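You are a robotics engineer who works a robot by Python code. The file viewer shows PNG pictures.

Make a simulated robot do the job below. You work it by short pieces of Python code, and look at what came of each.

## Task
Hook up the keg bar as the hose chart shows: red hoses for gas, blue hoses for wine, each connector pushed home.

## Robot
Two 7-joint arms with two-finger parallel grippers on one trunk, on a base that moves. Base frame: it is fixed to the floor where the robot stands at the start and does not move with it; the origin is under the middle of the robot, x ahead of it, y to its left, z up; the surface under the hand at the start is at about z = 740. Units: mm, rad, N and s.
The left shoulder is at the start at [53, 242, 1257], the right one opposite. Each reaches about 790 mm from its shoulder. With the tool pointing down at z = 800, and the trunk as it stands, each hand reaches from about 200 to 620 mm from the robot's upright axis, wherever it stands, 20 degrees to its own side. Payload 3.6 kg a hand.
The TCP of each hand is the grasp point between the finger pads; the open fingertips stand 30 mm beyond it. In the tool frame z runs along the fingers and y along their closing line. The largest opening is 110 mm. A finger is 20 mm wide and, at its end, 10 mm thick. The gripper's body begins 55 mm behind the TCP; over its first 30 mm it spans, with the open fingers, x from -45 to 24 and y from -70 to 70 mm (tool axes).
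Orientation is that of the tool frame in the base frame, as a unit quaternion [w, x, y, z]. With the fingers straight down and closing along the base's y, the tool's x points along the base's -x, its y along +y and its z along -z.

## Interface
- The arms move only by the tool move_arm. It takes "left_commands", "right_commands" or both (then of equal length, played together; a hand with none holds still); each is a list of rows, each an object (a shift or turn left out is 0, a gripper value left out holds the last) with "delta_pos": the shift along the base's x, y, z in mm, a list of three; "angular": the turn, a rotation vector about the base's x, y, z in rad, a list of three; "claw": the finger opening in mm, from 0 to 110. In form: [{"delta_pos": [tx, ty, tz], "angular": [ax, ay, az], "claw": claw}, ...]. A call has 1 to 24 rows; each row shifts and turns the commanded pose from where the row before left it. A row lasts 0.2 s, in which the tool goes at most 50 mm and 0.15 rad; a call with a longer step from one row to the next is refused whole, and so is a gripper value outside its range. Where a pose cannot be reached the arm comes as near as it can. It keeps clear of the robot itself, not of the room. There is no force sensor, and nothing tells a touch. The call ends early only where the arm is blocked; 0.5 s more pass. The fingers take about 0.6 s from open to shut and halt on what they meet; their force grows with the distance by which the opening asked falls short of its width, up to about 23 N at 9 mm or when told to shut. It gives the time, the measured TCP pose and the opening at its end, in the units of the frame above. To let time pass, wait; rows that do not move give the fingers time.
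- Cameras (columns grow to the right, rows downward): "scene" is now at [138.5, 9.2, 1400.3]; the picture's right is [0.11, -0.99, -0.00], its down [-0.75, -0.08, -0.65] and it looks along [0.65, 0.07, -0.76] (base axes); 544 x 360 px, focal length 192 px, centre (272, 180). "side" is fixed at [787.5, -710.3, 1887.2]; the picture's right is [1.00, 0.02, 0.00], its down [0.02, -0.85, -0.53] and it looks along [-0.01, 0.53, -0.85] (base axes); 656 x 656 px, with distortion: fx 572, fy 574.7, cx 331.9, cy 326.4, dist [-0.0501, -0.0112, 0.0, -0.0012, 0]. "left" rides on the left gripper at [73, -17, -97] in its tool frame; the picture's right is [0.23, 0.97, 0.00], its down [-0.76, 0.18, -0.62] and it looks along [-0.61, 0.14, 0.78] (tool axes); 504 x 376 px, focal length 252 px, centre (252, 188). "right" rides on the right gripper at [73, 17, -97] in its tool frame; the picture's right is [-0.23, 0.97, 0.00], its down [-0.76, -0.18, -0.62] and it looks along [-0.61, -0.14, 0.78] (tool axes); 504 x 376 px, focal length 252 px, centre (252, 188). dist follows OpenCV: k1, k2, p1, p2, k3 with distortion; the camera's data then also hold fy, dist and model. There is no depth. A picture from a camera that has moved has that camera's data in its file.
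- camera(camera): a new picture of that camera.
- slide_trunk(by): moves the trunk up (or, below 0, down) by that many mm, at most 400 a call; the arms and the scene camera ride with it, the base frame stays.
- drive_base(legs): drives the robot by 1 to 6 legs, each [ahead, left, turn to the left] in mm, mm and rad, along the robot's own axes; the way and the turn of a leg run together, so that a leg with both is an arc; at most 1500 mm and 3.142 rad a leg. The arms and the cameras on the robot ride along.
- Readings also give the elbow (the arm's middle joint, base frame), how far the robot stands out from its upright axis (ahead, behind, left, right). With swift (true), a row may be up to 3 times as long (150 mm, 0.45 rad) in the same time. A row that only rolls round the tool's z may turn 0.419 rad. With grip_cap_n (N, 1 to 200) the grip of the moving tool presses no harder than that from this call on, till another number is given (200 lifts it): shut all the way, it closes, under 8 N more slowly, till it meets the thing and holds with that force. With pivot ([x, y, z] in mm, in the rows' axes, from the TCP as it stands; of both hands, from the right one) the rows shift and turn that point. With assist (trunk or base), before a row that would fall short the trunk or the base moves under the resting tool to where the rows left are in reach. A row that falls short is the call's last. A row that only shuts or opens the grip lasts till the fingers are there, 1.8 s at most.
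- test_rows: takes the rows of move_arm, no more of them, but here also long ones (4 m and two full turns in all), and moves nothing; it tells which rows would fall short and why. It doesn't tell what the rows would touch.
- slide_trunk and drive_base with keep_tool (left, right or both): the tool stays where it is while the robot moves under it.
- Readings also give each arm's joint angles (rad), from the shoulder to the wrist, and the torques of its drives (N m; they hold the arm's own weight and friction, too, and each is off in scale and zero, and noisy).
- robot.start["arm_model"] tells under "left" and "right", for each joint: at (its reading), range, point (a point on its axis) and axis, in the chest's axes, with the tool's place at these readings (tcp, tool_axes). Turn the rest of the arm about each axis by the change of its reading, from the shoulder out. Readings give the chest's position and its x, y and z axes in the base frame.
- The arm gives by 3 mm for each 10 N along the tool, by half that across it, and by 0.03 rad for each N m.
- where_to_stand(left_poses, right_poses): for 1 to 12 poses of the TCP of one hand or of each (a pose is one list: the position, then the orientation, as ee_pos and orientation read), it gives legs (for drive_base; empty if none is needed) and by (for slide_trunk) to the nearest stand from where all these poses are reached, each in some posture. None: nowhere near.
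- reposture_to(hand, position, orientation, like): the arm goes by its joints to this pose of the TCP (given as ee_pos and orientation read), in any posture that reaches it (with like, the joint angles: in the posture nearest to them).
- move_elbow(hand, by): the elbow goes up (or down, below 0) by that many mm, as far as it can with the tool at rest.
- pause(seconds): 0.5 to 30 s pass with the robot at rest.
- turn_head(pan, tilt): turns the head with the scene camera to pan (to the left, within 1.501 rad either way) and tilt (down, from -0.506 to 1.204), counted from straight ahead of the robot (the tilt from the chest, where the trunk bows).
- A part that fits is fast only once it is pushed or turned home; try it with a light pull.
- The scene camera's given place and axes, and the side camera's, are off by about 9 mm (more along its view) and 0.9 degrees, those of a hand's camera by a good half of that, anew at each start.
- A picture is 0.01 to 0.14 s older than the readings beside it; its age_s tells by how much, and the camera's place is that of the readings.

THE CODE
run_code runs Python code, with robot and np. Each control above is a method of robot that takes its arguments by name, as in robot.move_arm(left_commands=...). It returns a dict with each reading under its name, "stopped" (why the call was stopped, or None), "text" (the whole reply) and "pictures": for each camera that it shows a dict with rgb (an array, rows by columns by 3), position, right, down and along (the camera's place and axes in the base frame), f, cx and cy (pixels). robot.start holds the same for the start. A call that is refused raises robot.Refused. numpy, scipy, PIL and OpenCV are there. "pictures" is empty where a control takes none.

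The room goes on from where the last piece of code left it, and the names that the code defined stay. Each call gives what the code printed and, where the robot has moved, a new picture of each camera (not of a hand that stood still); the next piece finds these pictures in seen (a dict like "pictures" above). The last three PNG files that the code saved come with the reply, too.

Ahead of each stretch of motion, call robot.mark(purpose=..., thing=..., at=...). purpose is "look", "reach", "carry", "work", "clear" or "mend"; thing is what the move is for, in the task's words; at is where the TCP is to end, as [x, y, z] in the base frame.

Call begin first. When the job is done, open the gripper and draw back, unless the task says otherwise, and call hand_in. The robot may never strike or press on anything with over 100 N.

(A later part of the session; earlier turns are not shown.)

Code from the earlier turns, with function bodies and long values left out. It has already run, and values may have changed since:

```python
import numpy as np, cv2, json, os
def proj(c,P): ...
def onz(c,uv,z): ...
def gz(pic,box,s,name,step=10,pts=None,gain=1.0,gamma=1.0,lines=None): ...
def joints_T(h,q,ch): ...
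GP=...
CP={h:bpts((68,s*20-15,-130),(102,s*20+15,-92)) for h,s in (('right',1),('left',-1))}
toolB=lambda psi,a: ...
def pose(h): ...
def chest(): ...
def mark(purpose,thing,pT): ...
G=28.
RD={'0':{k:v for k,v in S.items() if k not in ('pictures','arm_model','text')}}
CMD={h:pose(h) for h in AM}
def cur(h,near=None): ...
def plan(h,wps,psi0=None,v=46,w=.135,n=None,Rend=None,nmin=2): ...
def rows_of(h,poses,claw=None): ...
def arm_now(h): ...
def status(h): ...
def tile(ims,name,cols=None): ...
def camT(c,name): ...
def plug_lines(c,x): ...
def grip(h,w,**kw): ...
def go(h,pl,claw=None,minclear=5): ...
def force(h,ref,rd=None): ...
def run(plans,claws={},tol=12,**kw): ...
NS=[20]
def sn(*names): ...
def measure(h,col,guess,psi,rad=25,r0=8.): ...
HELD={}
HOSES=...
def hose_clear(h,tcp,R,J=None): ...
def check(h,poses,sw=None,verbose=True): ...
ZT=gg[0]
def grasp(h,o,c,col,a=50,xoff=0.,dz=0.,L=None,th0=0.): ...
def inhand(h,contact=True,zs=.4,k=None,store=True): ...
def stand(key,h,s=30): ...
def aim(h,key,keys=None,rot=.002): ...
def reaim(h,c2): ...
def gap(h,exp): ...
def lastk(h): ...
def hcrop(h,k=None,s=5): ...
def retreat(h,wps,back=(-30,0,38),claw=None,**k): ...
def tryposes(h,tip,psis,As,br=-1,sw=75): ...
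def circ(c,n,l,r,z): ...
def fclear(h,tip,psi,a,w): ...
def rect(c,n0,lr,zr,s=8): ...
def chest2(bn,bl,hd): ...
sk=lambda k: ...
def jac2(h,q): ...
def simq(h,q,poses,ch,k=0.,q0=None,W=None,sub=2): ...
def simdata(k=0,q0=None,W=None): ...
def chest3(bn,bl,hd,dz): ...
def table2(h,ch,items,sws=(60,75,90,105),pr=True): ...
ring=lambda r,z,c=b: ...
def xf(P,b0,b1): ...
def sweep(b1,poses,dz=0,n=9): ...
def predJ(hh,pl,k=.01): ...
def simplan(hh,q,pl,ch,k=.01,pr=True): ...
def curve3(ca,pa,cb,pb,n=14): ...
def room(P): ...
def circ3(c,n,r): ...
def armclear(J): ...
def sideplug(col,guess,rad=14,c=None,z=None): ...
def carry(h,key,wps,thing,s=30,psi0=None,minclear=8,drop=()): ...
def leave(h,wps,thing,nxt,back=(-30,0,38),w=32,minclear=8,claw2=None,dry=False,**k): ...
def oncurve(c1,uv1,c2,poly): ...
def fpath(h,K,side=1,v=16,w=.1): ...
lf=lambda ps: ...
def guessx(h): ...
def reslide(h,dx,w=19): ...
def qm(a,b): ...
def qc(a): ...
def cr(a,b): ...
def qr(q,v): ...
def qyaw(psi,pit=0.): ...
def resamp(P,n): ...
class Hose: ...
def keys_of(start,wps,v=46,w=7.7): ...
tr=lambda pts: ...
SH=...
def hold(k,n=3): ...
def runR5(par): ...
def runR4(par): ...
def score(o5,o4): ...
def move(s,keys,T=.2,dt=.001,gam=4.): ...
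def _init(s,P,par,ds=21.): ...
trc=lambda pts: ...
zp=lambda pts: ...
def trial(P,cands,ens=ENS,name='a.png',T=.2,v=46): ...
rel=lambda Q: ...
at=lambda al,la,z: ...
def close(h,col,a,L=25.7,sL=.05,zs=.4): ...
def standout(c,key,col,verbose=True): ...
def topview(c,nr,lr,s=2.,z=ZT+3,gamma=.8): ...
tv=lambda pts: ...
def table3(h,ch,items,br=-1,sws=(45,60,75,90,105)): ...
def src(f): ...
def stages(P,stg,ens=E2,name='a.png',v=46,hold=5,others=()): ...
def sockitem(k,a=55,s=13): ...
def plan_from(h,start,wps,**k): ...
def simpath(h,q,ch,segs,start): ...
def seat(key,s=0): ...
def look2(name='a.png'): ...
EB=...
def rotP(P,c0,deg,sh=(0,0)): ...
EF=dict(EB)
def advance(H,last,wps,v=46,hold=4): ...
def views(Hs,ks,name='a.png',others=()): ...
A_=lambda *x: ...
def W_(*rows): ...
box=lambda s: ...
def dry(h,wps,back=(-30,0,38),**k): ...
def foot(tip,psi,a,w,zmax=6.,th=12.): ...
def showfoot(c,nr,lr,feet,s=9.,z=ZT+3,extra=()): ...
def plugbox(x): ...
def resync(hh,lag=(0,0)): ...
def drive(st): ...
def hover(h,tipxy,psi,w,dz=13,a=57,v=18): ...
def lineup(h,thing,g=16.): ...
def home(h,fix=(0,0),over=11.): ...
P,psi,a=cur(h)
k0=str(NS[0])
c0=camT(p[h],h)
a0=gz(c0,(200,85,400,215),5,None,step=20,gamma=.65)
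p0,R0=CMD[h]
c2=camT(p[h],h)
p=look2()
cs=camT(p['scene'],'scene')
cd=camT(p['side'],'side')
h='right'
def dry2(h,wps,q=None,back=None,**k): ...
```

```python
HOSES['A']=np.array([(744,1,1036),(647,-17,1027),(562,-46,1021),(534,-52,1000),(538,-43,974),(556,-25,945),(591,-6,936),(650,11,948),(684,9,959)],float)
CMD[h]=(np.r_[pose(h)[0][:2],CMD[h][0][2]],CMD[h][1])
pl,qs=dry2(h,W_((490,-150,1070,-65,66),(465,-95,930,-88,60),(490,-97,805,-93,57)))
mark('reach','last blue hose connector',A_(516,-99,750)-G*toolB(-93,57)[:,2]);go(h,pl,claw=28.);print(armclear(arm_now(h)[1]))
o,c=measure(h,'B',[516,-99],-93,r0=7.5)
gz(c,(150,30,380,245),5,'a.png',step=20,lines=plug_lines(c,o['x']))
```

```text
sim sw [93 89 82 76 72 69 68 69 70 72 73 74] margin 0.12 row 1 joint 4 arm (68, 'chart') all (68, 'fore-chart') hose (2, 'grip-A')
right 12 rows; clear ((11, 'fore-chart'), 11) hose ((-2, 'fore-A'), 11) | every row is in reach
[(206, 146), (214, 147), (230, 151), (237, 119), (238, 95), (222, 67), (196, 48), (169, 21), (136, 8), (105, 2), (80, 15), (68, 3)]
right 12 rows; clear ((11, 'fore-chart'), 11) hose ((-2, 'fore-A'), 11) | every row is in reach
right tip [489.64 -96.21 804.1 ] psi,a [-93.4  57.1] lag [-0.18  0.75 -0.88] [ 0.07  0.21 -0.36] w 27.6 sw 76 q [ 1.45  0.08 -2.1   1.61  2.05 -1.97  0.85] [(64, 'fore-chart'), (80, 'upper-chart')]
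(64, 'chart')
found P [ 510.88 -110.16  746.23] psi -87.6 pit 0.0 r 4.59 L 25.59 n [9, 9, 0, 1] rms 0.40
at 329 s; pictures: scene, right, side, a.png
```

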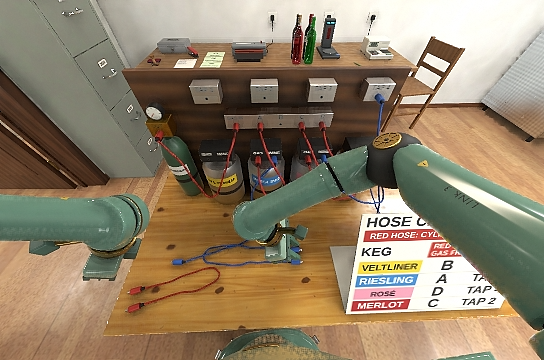

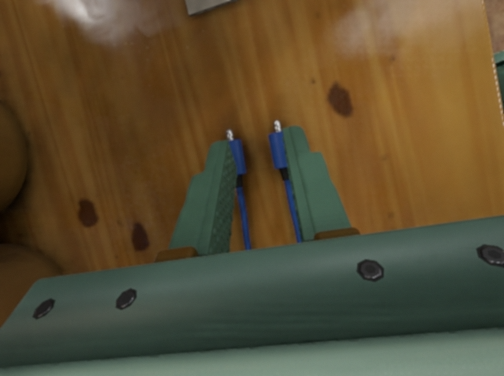

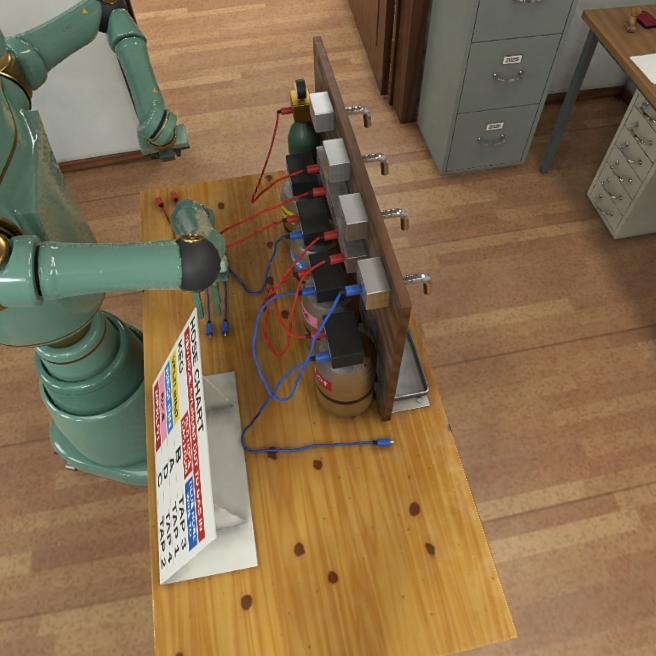

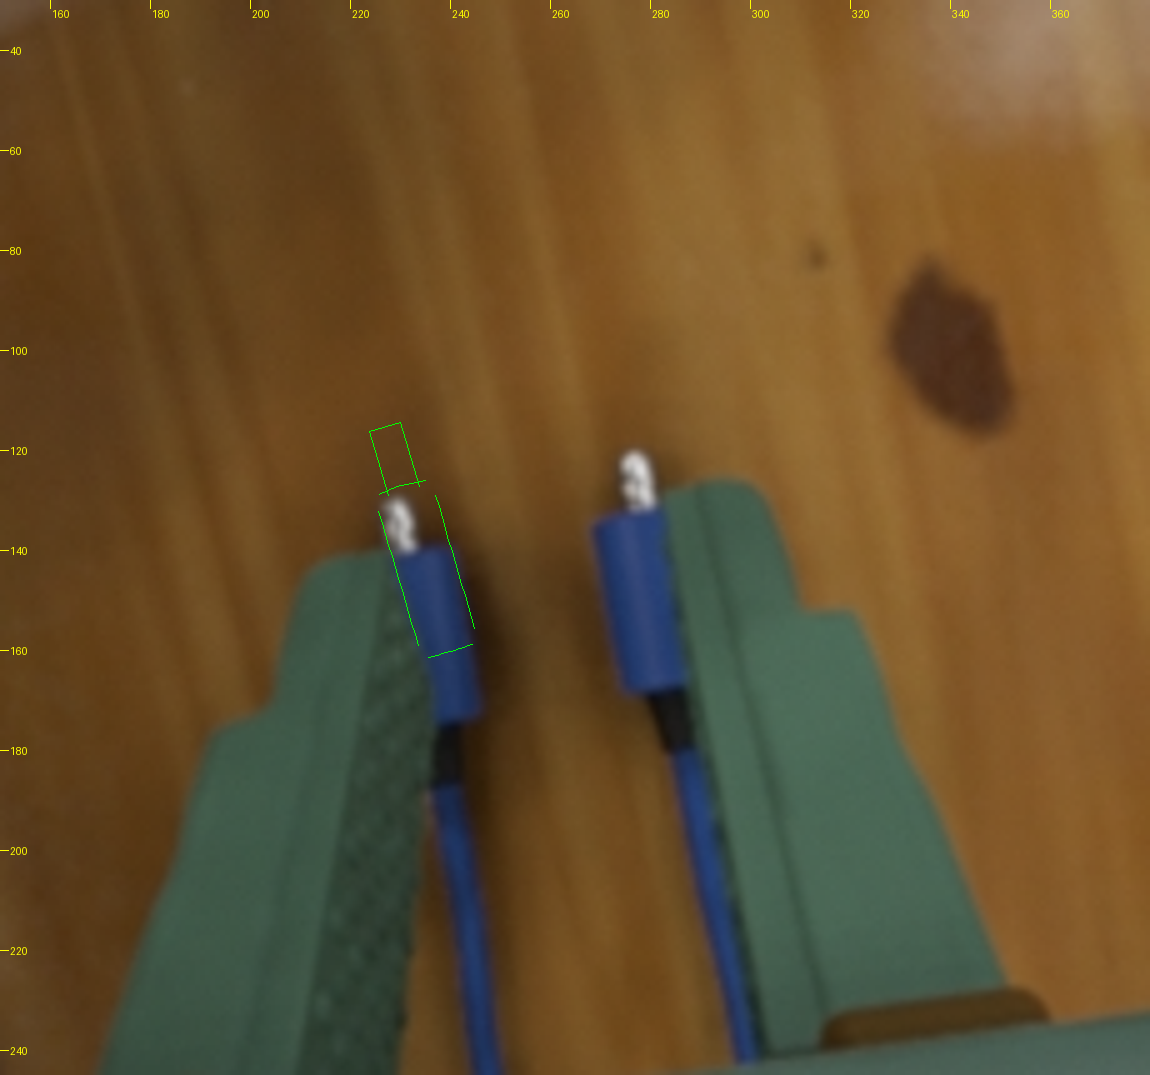

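```python
A1=onz(c,A_(229.5,130),749.2);A2=onz(c,A_(239.3,187),751);d=(A1-A2);d[2]=0;d/=np.linalg.norm(d);ctr=A2+d*22.4;psi=np.degrees(np.arctan2(d[1],d[0]));print(A1,A2,ctr,psi)
pl,qs=dry2(h,W_((ctr[0],ctr[1],770,psi,57),(ctr[0],ctr[1],748.5,psi,57)))
hover(h,ctr,psi,27,dz=16);print(armclear(arm_now(h)[1]))
o,c=measure(h,'B',ctr[:2],psi,r0=7.5)
gz(c,(180,80,340,240),6,'a.png',step=20,lines=plug_lines(c,o['x']))
```

```text
[ 512.17 -121.33  749.2 ] [515.29 -77.2  751.  ] [513.71 -99.54 751.  ] -94.03847830692844
sim sw [76 77 79 79] margin 0.47 row 3 joint 2 arm (25, 'chart') all (25, 'fore-chart') hose (-22, 'fore-A')
right 4 rows; clear ((32, 'grip-table'), 3) hose ((-23, 'fore-A'), 2) | every row is in reach
[(58, -7), (46, -22), (32, -22), (25, -19)]
right 5 rows; clear ((40, 'fore-chart'), 4) hose ((-23, 'fore-A'), 3) | every row is in reach
right tip [514.79 -98.73 763.04] psi,a [-94.3  56.9] lag [ 0.91  1.62 -1.95] [-0.06  0.29 -0.28] w 27.6 sw 78 q [ 1.34  0.07 -2.09  1.41  1.95 -1.93  0.71] [(37, 'fore-chart'), (46, 'grip-table')]
(37, 'chart')
found P [514.68 -97.96 749.72] psi -95.0 pit 0.0 r 8.01 L 26.12 n [13, 13, 11, 11] rms 0.38
at 331 s; pictures: scene, right, side, a.png
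```

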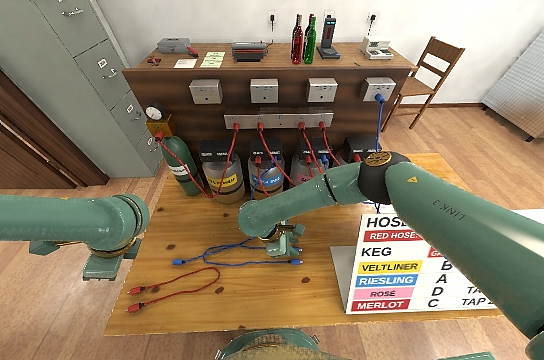

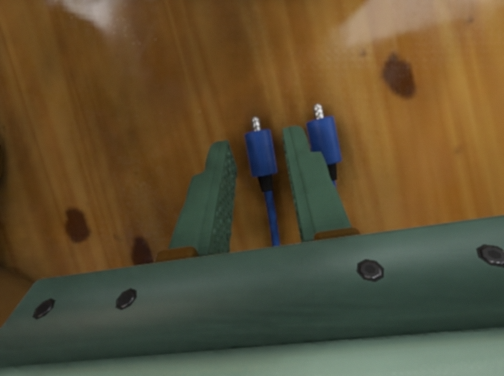

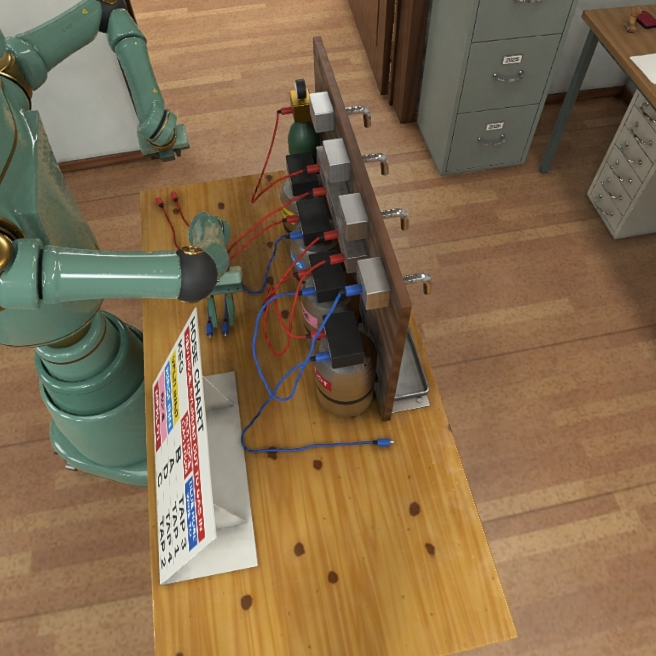

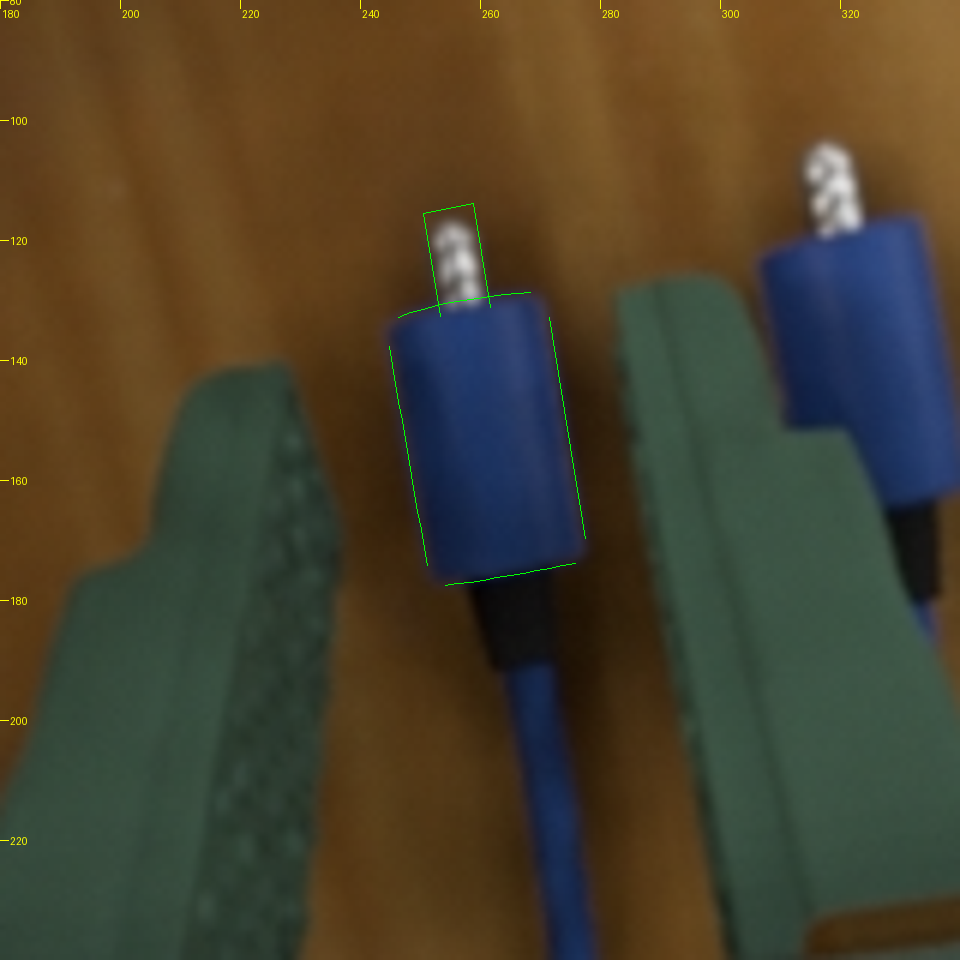

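```python
Hh=grasp(h,o,c,'B',a=57,L=25.7,xoff=-2.5,dz=.9);print(armclear(arm_now(h)[1]))
Hh['z']=Hh['z']+.9;Hh['z']=ZT+7.5-(pose(h)[0]+G*pose(h)[1][:,2])[2]-.3;print('z0',Hh['z'])
tile(inhand(h,contact=True,zs=.4),'a.png');print({k:v for k,v in Hh.items() if np.isscalar(v)})
```

```text
right tip [514.13 -96.02 747.83] psi,a [-95.2  57. ] lag [-0.09  1.13 -2.05] [-0.05 -0.23 -0.18] w 14.6 sw 79 q [ 1.31  0.05 -2.09  1.35  1.92 -1.91  0.69] [(30, 'fore-chart'), (31, 'grip-table')]
(30, 'chart')
z0 1.0698508520863015
tilt fit x 1.67 z 0.76 pitch -1.4 L 25.67  pin z 0.32 res [ 1.   0.7 -0.3 -1.5 -1.6 -0.7 -0.1]
{'col': 'B', 'r': 7.475, 'L': np.float64(25.665720913903282), 'a': 57, 'x': np.float64(1.6724346912060344), 'th': np.float64(-0.023594130238446285), 'sL': 0.05, 'z': np.float64(0.7637612379243289), 'pic': '174', 'z0': np.float64(1.0698508520863015)}
at 333 s; pictures: scene, right, side, a.png
```

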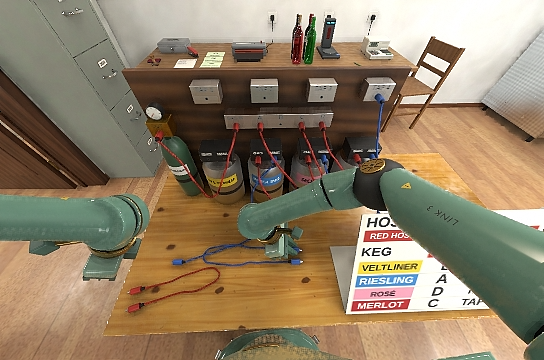

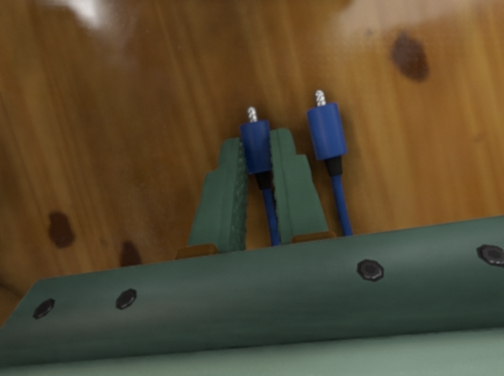

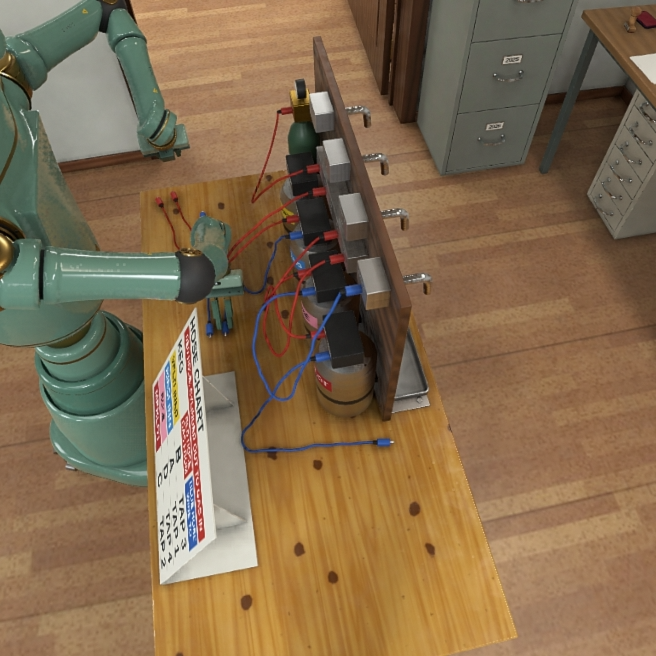

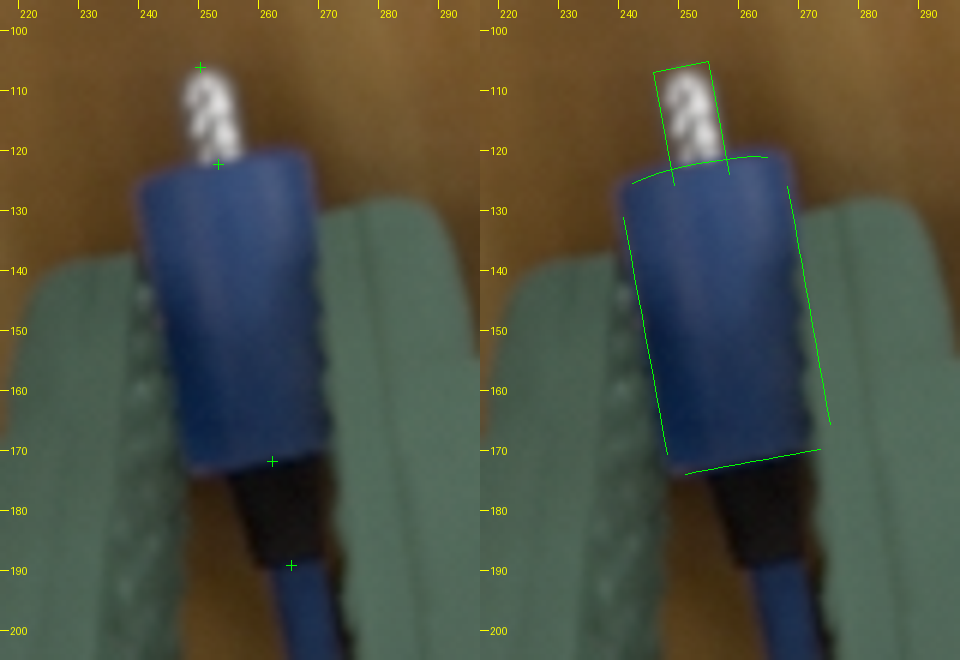

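```python
Hh.update(z=.7,th=np.radians(-.7))
PB3=np.array([(517,-76),(522,-20),(526,45),(536,85),(537,130),(530,172),(515,189),(497,188),(484,168),(478,120),(475,80),(481,50),(481,-10),(479,-72)],float);SH['B3']=PB3
SH['B1']=np.array([(491,243),(506,189),(525,130),(538,85),(558,40),(578,0),(610,-11),(650,25),(684,-38)],float)
st=(514,-96,749,-95);Hs=[];ks=[]
CAND=[[(490,-88,795,-93,57),(470,-20,900,-80,60),(490,90,1000,-45,62),(590,126,1030,-10,58),(668,127,1000,0,56.3)],
      [(490,-88,795,-93,57),(470,0,880,-80,60),(490,120,960,-45,62),(590,135,1020,-10,58),(668,127,1000,0,56.3)]]
for w in CAND:
    for E_ in (EF,EB):
        H=Hose(PB3,E_);k=advance(H,st,[x[:4] for x in w],v=42);advance(H,w[-1][:4],[(690,120,960,0),seat('W1')],v=14,hold=10);Hs.append(H);ks.append(k)
    pl,qs=dry2(h,W_(*w))
views(Hs,ks,others=['B1','B3','R1'])
```

```text
sim sw [ 78  77  76  76  75  74  74  75  77  79  82  86  91  99 109 113 114] margin 0.13 row 9 joint 2 arm (38, 'chart') all (38, 'fore-chart') hose (2, 'fore-A')
right 17 rows; clear ((37, 'fore-chart'), 0) hose ((11, 'grip-IN'), 16) | every row is in reach
[(38, -15), (60, 2), (92, 13), (123, 24), (150, 61), (171, 66), (185, 87), (193, 110), (197, 122), (196, 127), (191, 131), (182, 126), (166, 117), (141, 99), (106, 65), (87, 29), (82, 11)]
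sim sw [ 78  77  77  77  77  77  78  80  81  83  85  88  92  98 106 110 110] margin 0.02 row 8 joint 2 arm (38, 'chart') all (38, 'fore-chart') hose (2, 'fore-A')
right 17 rows; clear ((37, 'fore-chart'), 0) hose ((11, 'grip-IN'), 16) | right hand would fall short: row 6, 7, 8, 9, 10 (row 6: the arm would meet the other arm; short by 4.0 mm and 0.017 rad; another posture of the arm reaches the last pose; with assist the robot looks for a place from which the rows are in reach)
[(38, -16), (59, 2), (91, 18), (113, 35), (135, 74), (153, 92), (166, 113), (174, 123), (178, 121), (179, 122), (178, 121), (173, 119), (162, 111), (143, 95), (113, 62), (96, 29), (91, 11)]
n [479. 481. 484. 488. 503.] l [-95. -94. -94. -92. -82.] z [749. 749. 749. 749. 749.] psi [229. 240. 244. 259. 269.]
n [473. 474. 485. 514. 664.] l [-99. -94. -93. -89. -73.] z [749. 749. 749. 749. 749.] psi [250. 252. 254. 262. 295.]
n [479. 481. 484. 486. 495.] l [-95. -94. -94. -72. -44.] z [749. 749. 749. 749. 749.] psi [229. 235. 243. 259. 269.]
n [473. 474. 482. 516. 630.] l [-99. -93. -92. -71. -48.] z [749. 749. 749. 749. 749.] psi [247. 251. 254. 262. 281.]
at 333 s; pictures: scene, side, a.png
```

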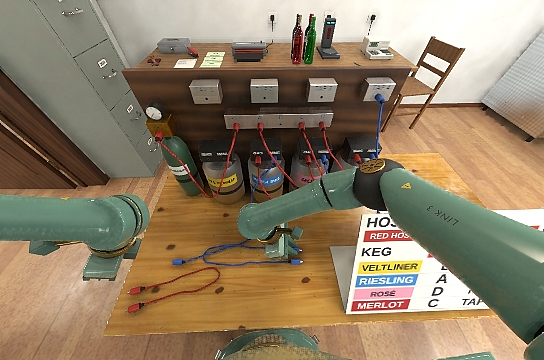

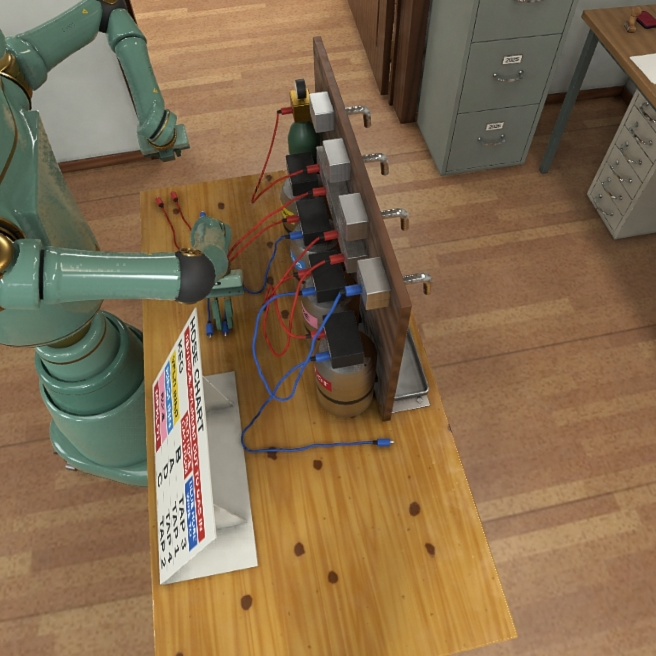

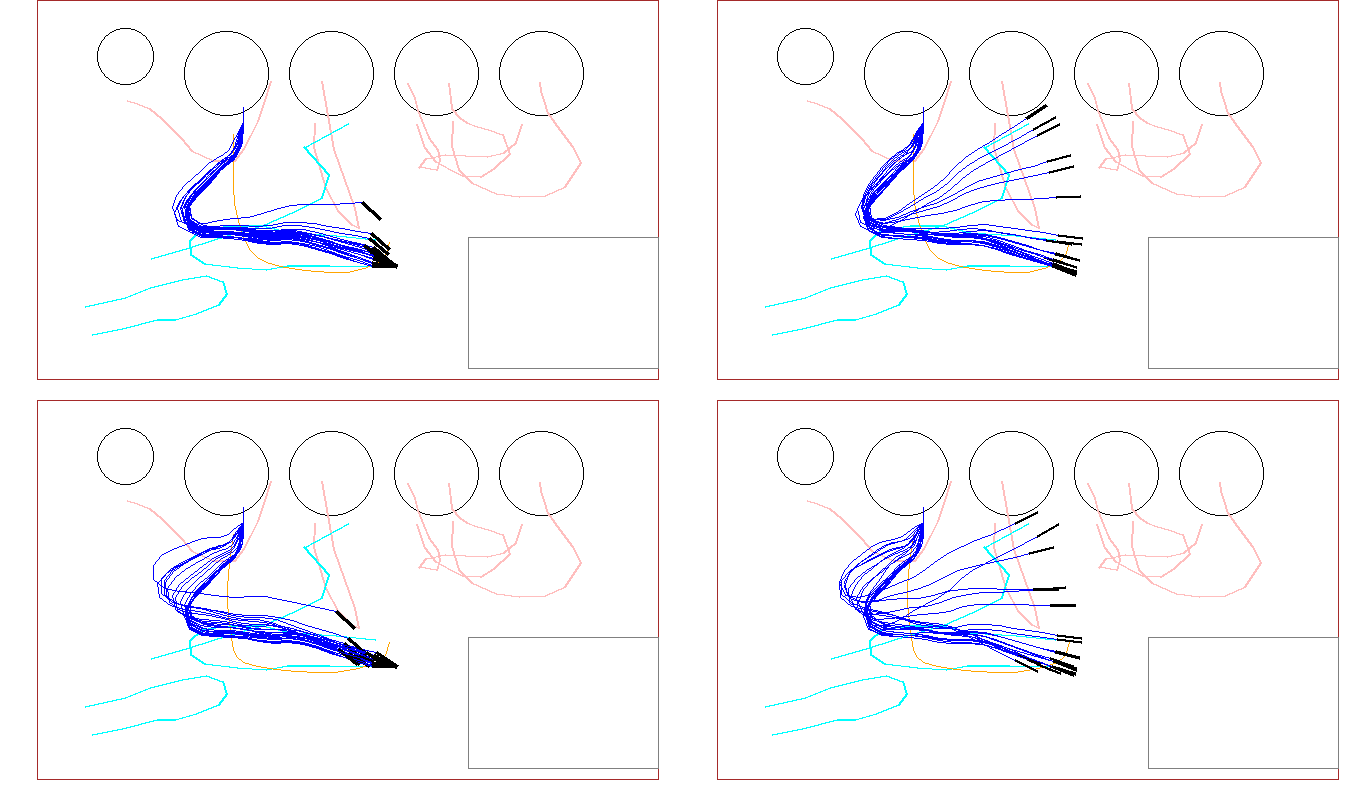

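```python
def body(h,p,R,J):
    return [(np.linspace(J[3],J[5],8),48),(np.linspace(J[1],J[3],8),58),(J[5:6],58),(p+np.outer([-135,-160],R[:,2]),46),(GP[::3]@R.T+p,0),(CP[h][::3]@R.T+p,0)]
def armgap(a,b):
    return round(min(np.linalg.norm(P[:,None]-Q[None],axis=2).min()-r-s for P,r in body(*a) for Q,s in body(*b)))
Ln=('left',*CMD['left'],arm_now('left')[1])
for w in (CAND[0],[(490,-88,795,-93,57),(470,-30,900,-78,62),(495,60,1005,-35,64),(590,120,1035,-5,58),(668,127,1000,0,56.3)]):
    pl,qs=dry2(h,W_(*w));print('gap',[armgap((h,p_,R_,joints_T(h,q,chest())),Ln) for (p_,R_),q in zip(pl,qs)])
```

```text
sim sw [ 78  77  76  76  75  74  74  75  77  79  82  86  91  99 109 113 114] margin 0.13 row 9 joint 2 arm (38, 'chart') all (38, 'fore-chart') hose (2, 'fore-A')
right 17 rows; clear ((37, 'fore-chart'), 0) hose ((11, 'grip-IN'), 16) | every row is in reach
[(38, -15), (60, 2), (92, 13), (123, 24), (150, 61), (171, 66), (185, 87), (193, 110), (197, 122), (196, 127), (191, 131), (182, 126), (166, 117), (141, 99), (106, 65), (87, 29), (82, 11)]
gap [139, 114, 80, 50, 25, 9, 4, 7, 3, -4, -7, -7, -1, 13, 39, 51, 57]
sim sw [ 78  77  77  76  76  76  76  77  78  80  83  86  91  98 108 112 113] margin 0.26 row 11 joint 2 arm (38, 'chart') all (38, 'fore-chart') hose (3, 'fore-A')
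right 17 rows; clear ((37, 'fore-chart'), 0) hose ((11, 'grip-IN'), 16) | every row is in reach
[(38, -15), (61, 3), (93, 13), (125, 23), (150, 58), (167, 57), (178, 66), (184, 81), (187, 88), (187, 92), (183, 100), (176, 110), (163, 116), (138, 104), (105, 66), (88, 30), (85, 11)]
gap [139, 113, 81, 57, 41, 36, 37, 42, 47, 35, 22, 14, 12, 21, 45, 54, 57]
at 333 s; pictures: scene, side
```

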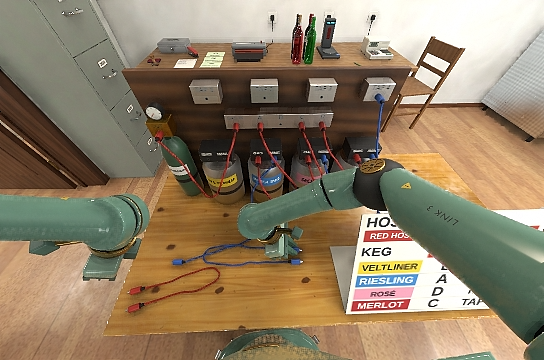

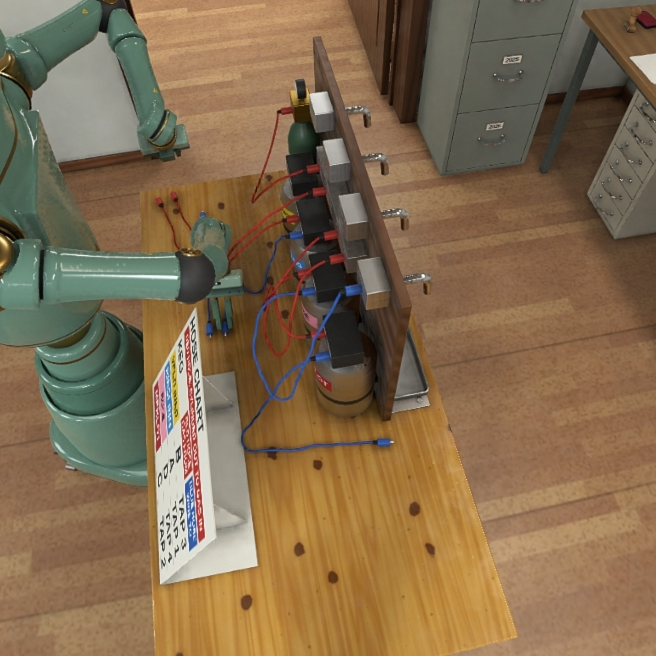

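```python
w=[(490,-88,795,-93,57),(470,-35,900,-78,62),(500,50,1010,-33,64),(592,118,1040,-5,58),(668,127,1000,0,56.3)]
pl,qs=dry2(h,W_(*w))
pll=plan('left',W_((414,372,800,102,57)),psi0=95,v=30);ql,Jl=simplan('left',arm_now('left')[0],pll,chest());check('left',pll)
k=[min(i,len(pll)-1) for i in range(len(pl))]
print('gap',[armgap((h,p_,R_,joints_T(h,q,chest())),('left',*pll[j],Jl[j])) for (p_,R_),q,j in zip(pl,qs,k)])
print(robot.test_rows(right_commands=rows_of(h,pl),left_commands=rows_of('left',[pll[j] for j in k]))['text'][:300])
```

```text
sim sw [ 78  77  76  76  76  76  76  77  78  80  83  86  91  98 108 112 113] margin 0.27 row 16 joint 2 arm (38, 'chart') all (38, 'fore-chart') hose (3, 'fore-A')
right 17 rows; clear ((37, 'fore-chart'), 0) hose ((11, 'grip-IN'), 16) | every row is in reach
[(38, -15), (61, 3), (93, 13), (125, 21), (151, 54), (168, 53), (178, 59), (185, 71), (188, 78), (187, 81), (184, 88), (177, 99), (165, 110), (141, 104), (107, 66), (89, 30), (85, 11)]
sim sw [72 72 71 71 70 70] margin 0.26 row 0 joint 4 arm (189, 'table') all (84, 'grip-table') hose (178, 'grip-IN')
left 6 rows; clear ((84, 'grip-table'), 5) hose ((178, 'grip-IN'), 2) | every row is in reach
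gap [136, 108, 86, 86, 98, 114, 112, 111, 112, 109, 105, 103, 103, 108, 118, 122, 126]
every row is in reach
at 333 s; pictures: scene, side
```

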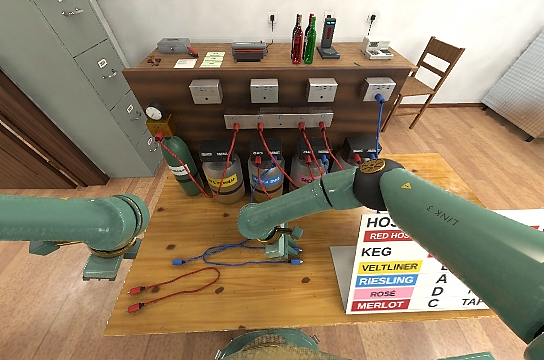

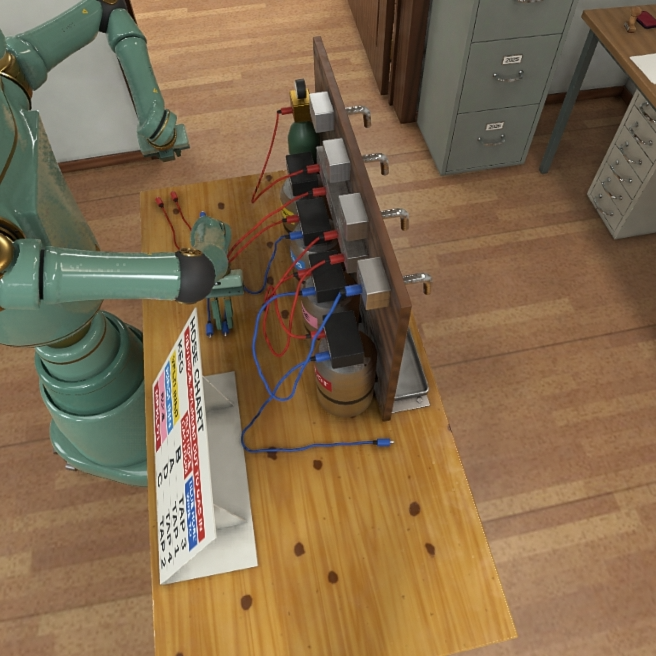

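```python
mark('carry','blue hose to the Veltliner WINE socket',stand('W1',h)-G*toolB(0,56)[:,2])
run({h:pl,'left':pll});status(h);status('left');print(armclear(arm_now(h)[1]))
p=look2();cs=camT(p['scene'],'scene');tile([topview(cs,(320,700),(-300,410),s=2.)],'b.png')
im=aim(h,'W1',keys=['G1','W1']);tile([im],'c.png')
```

```text
right tip [668.05 127.45 999.24] psi,a [ 0.3 56.2] lag [ 0.    0.29 -0.79] [ 0.19 -0.13  0.32] w 14.6 sw 111 q [ 1.4  -0.12 -1.37  1.37  1.34 -2.06 -1.02] [(79, 'grip-keg1'), (91, 'upper-chart')]
left tip [414.43 370.84 800.03] psi,a [102.2  57. ] lag [ 0.39 -1.19  0.02] [ 0.09 -0.21  0.18] w 31.6 sw 69 q [ 1.43  0.88 -2.17  2.08  1.57 -1.92  0.62] [(84, 'grip-table'), (151, 'wrist-table')]
(88, 'chart')
edge change since grasp [-0.5 -0.2 -0.3]
rings ['G1', 'W1'] cam shift [ 0.43 -0.   -0.5 ] [ 0.01 -0.03  0.07] res 0.11 sd z 0.52
offset to socket [-36.65  15.5   40.86] axis [0.13 0.09]
at 338 s; pictures: scene, right, left, side, a.png, b.png, c.png
```

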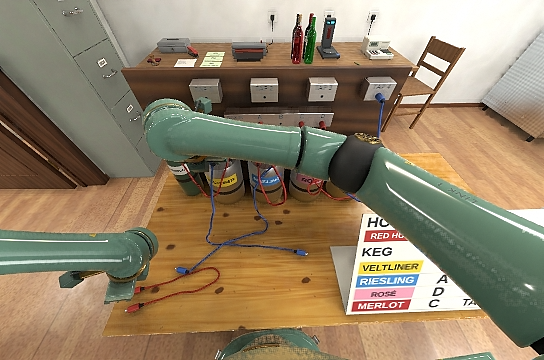

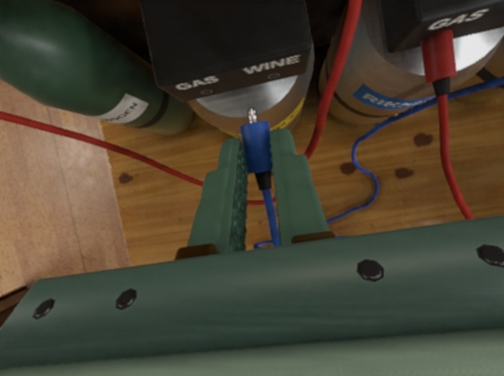

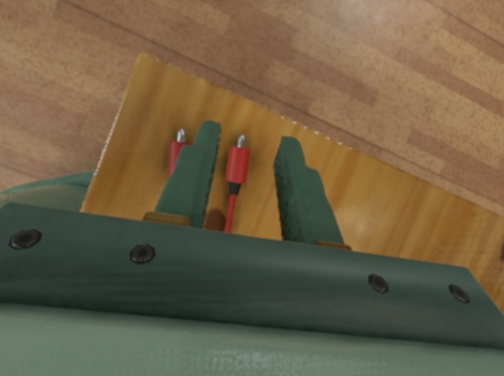

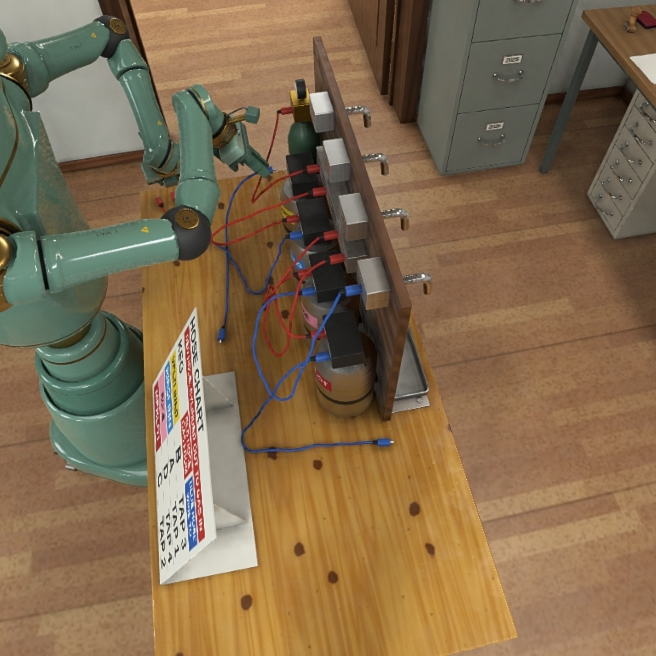

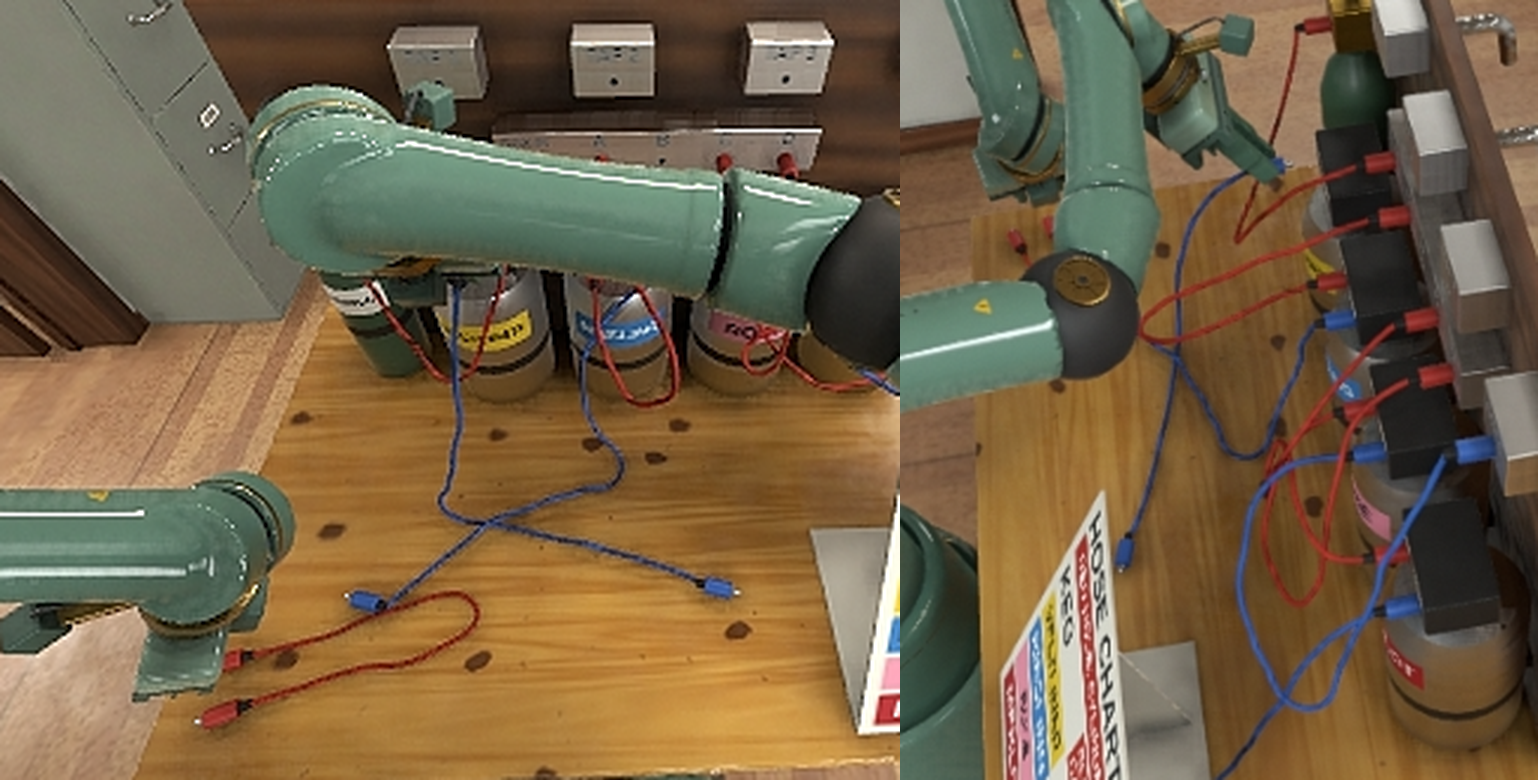

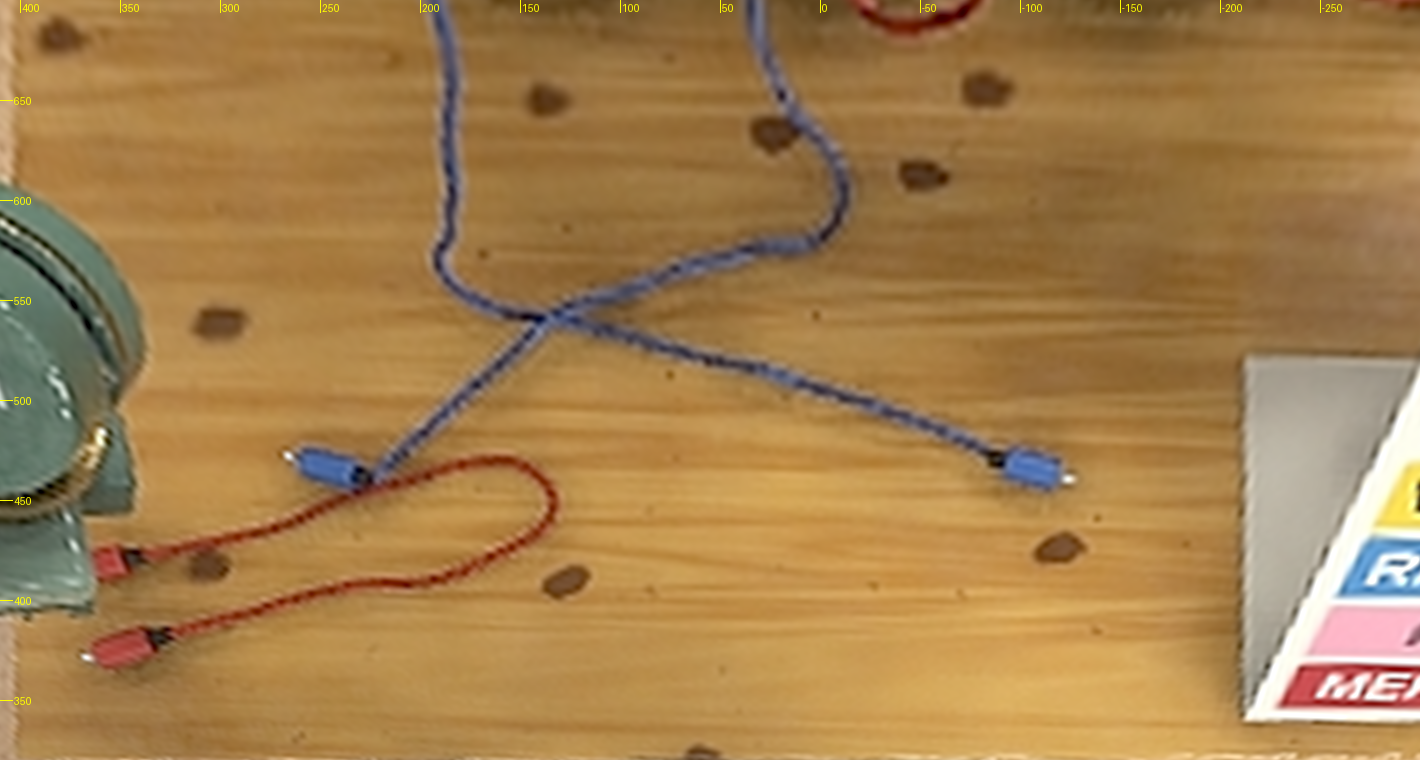

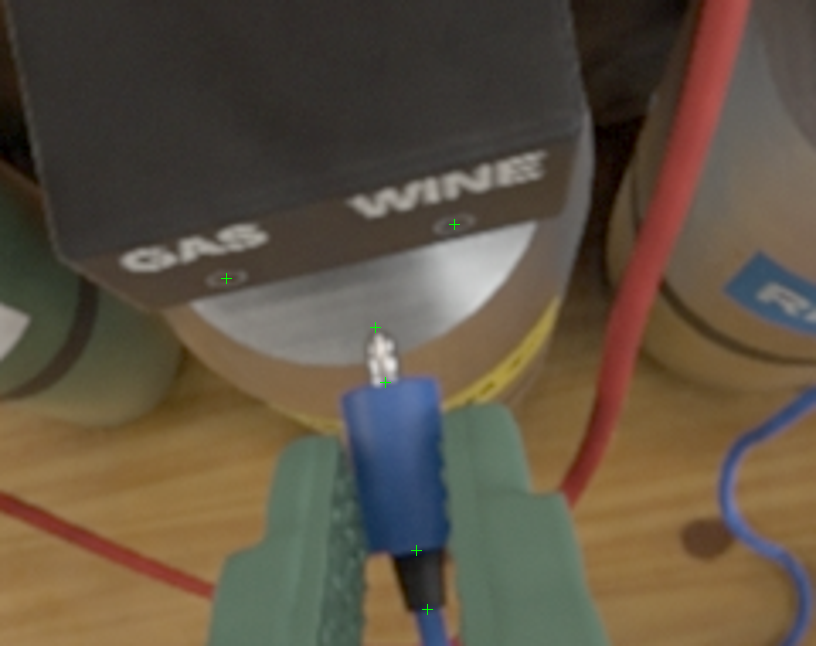

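```python
import inspect
print(status('right')); print(status('left'))
```

```text
right tip [668.05 127.45 999.24] psi,a [ 0.3 56.2] lag [ 0.    0.29 -0.79] [ 0.19 -0.13  0.32] w 14.6 sw 111 q [ 1.4  -0.12 -1.37  1.37  1.34 -2.06 -1.02] [(79, 'grip-keg1'), (91, 'upper-chart')]
None
left tip [414.43 370.84 800.03] psi,a [102.2  57. ] lag [ 0.39 -1.19  0.02] [ 0.09 -0.21  0.18] w 31.6 sw 69 q [ 1.43  0.88 -2.17  2.08  1.57 -1.92  0.62] [(84, 'grip-table'), (151, 'wrist-table')]
None
at 338 s; pictures: none, as the robot has not moved
```

```python
pics=look2()
p=sn('right'); from PIL import Image
Image.fromarray(p['right']['rgb']).resize((1008,752)).save('b.png')
print(HOSES['IN'].round(0) if hasattr(HOSES['IN'],'round') else HOSES['IN'])
```

```text
[[ 717.  278. 1034.]
 [ 712.  263. 1015.]
 [ 705.  247.  993.]
 [ 691.  229.  970.]
 [ 677.  215.  947.]
 [ 662.  201.  925.]
 [ 645.  186.  903.]
 [ 631.  155.  888.]
 [ 631.  123.  919.]
 [ 647.  111.  950.]
 [ 667.  101.  977.]
 [ 687.   91. 1000.]
 [ 712.   82. 1020.]
 [ 743.   72. 1036.]]
at 338 s; pictures: a.png, b.png
```

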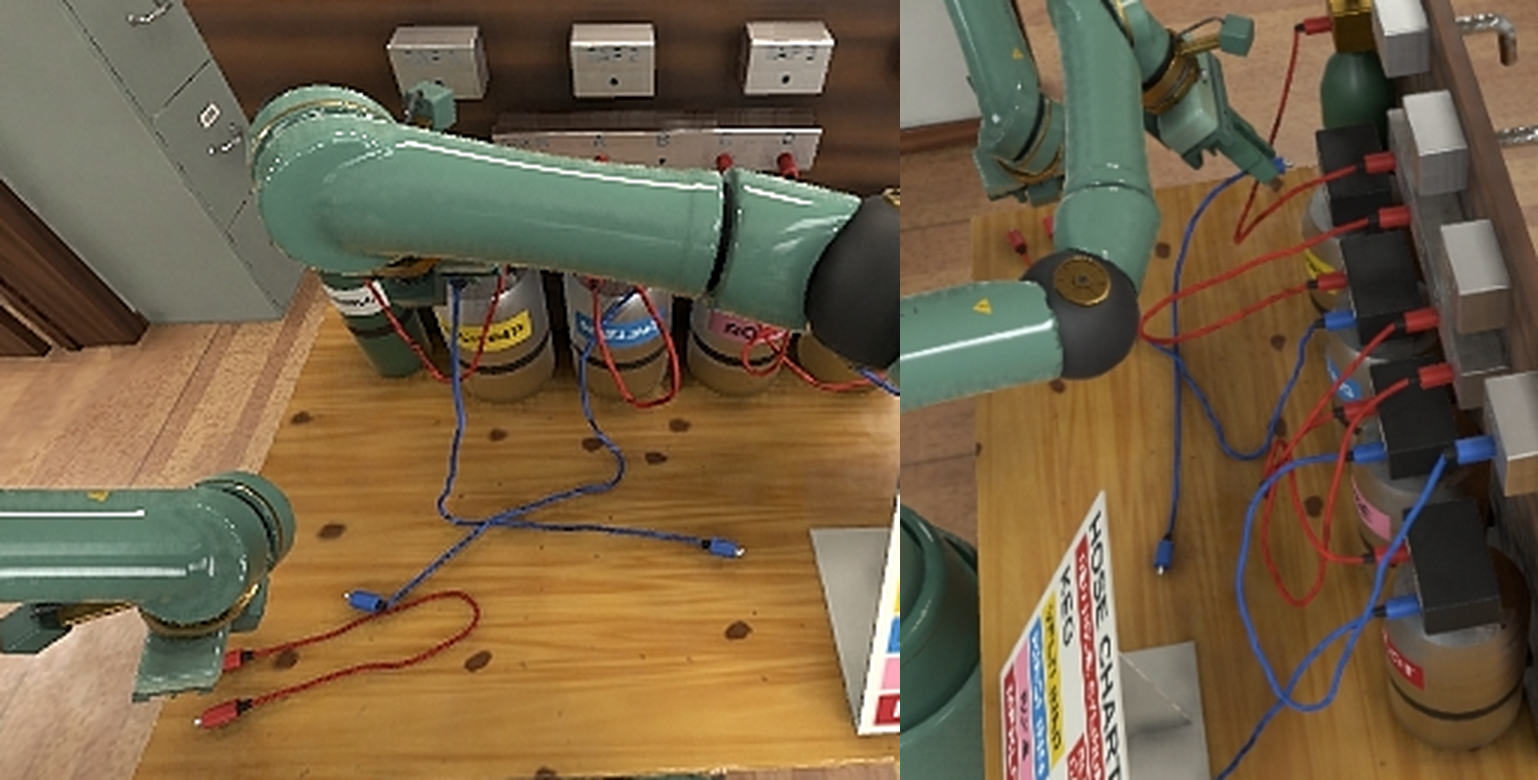

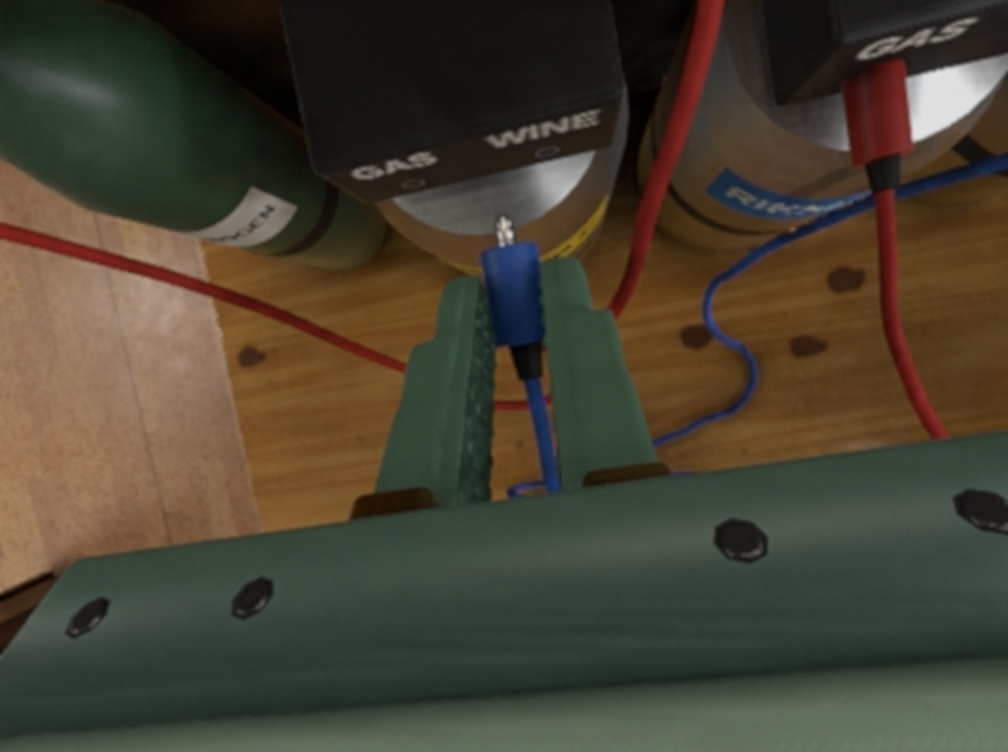

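```python
h='right';Hh=HELD[h]
e=Hh['err'].copy();p0,R0=CMD[h];g=16.;dx=-e[0]-g;m0=pose(h)[0]
mark('work','blue hose into Veltliner keg WINE',p0+A_(-e[0],-e[1],-e[2]))
run({h:[(p0+A_(dx*t,-e[1]*sl,-e[2]*sz),R0) for t,sl,sz in((.2,0,.3),(.6,.1,.75),(.95,.6,1),(1,1,1))]})
rd=e+pose(h)[0]-m0;gg,q,F=gap(h,g);print('by readings',rd)
Hh['now']=np.array([(gg[0]+rd[0])/2 if q<.8 else gg[0],gg[1] if q>.75 else (gg[1]+rd[1])/2,rd[2]])
tile([hcrop(h)],'a.png')
```

```text
front-socket [-16.81   0.67  -0.1 ] match 0.72 force [-0.9 -1.2  0.6] lag [ 0.6  2.1 -0.9] slip [ 0.1 -0.  -0. ]
by readings [-15.43   1.85  -0.14]
at 340 s; pictures: scene, right, side, a.png
```

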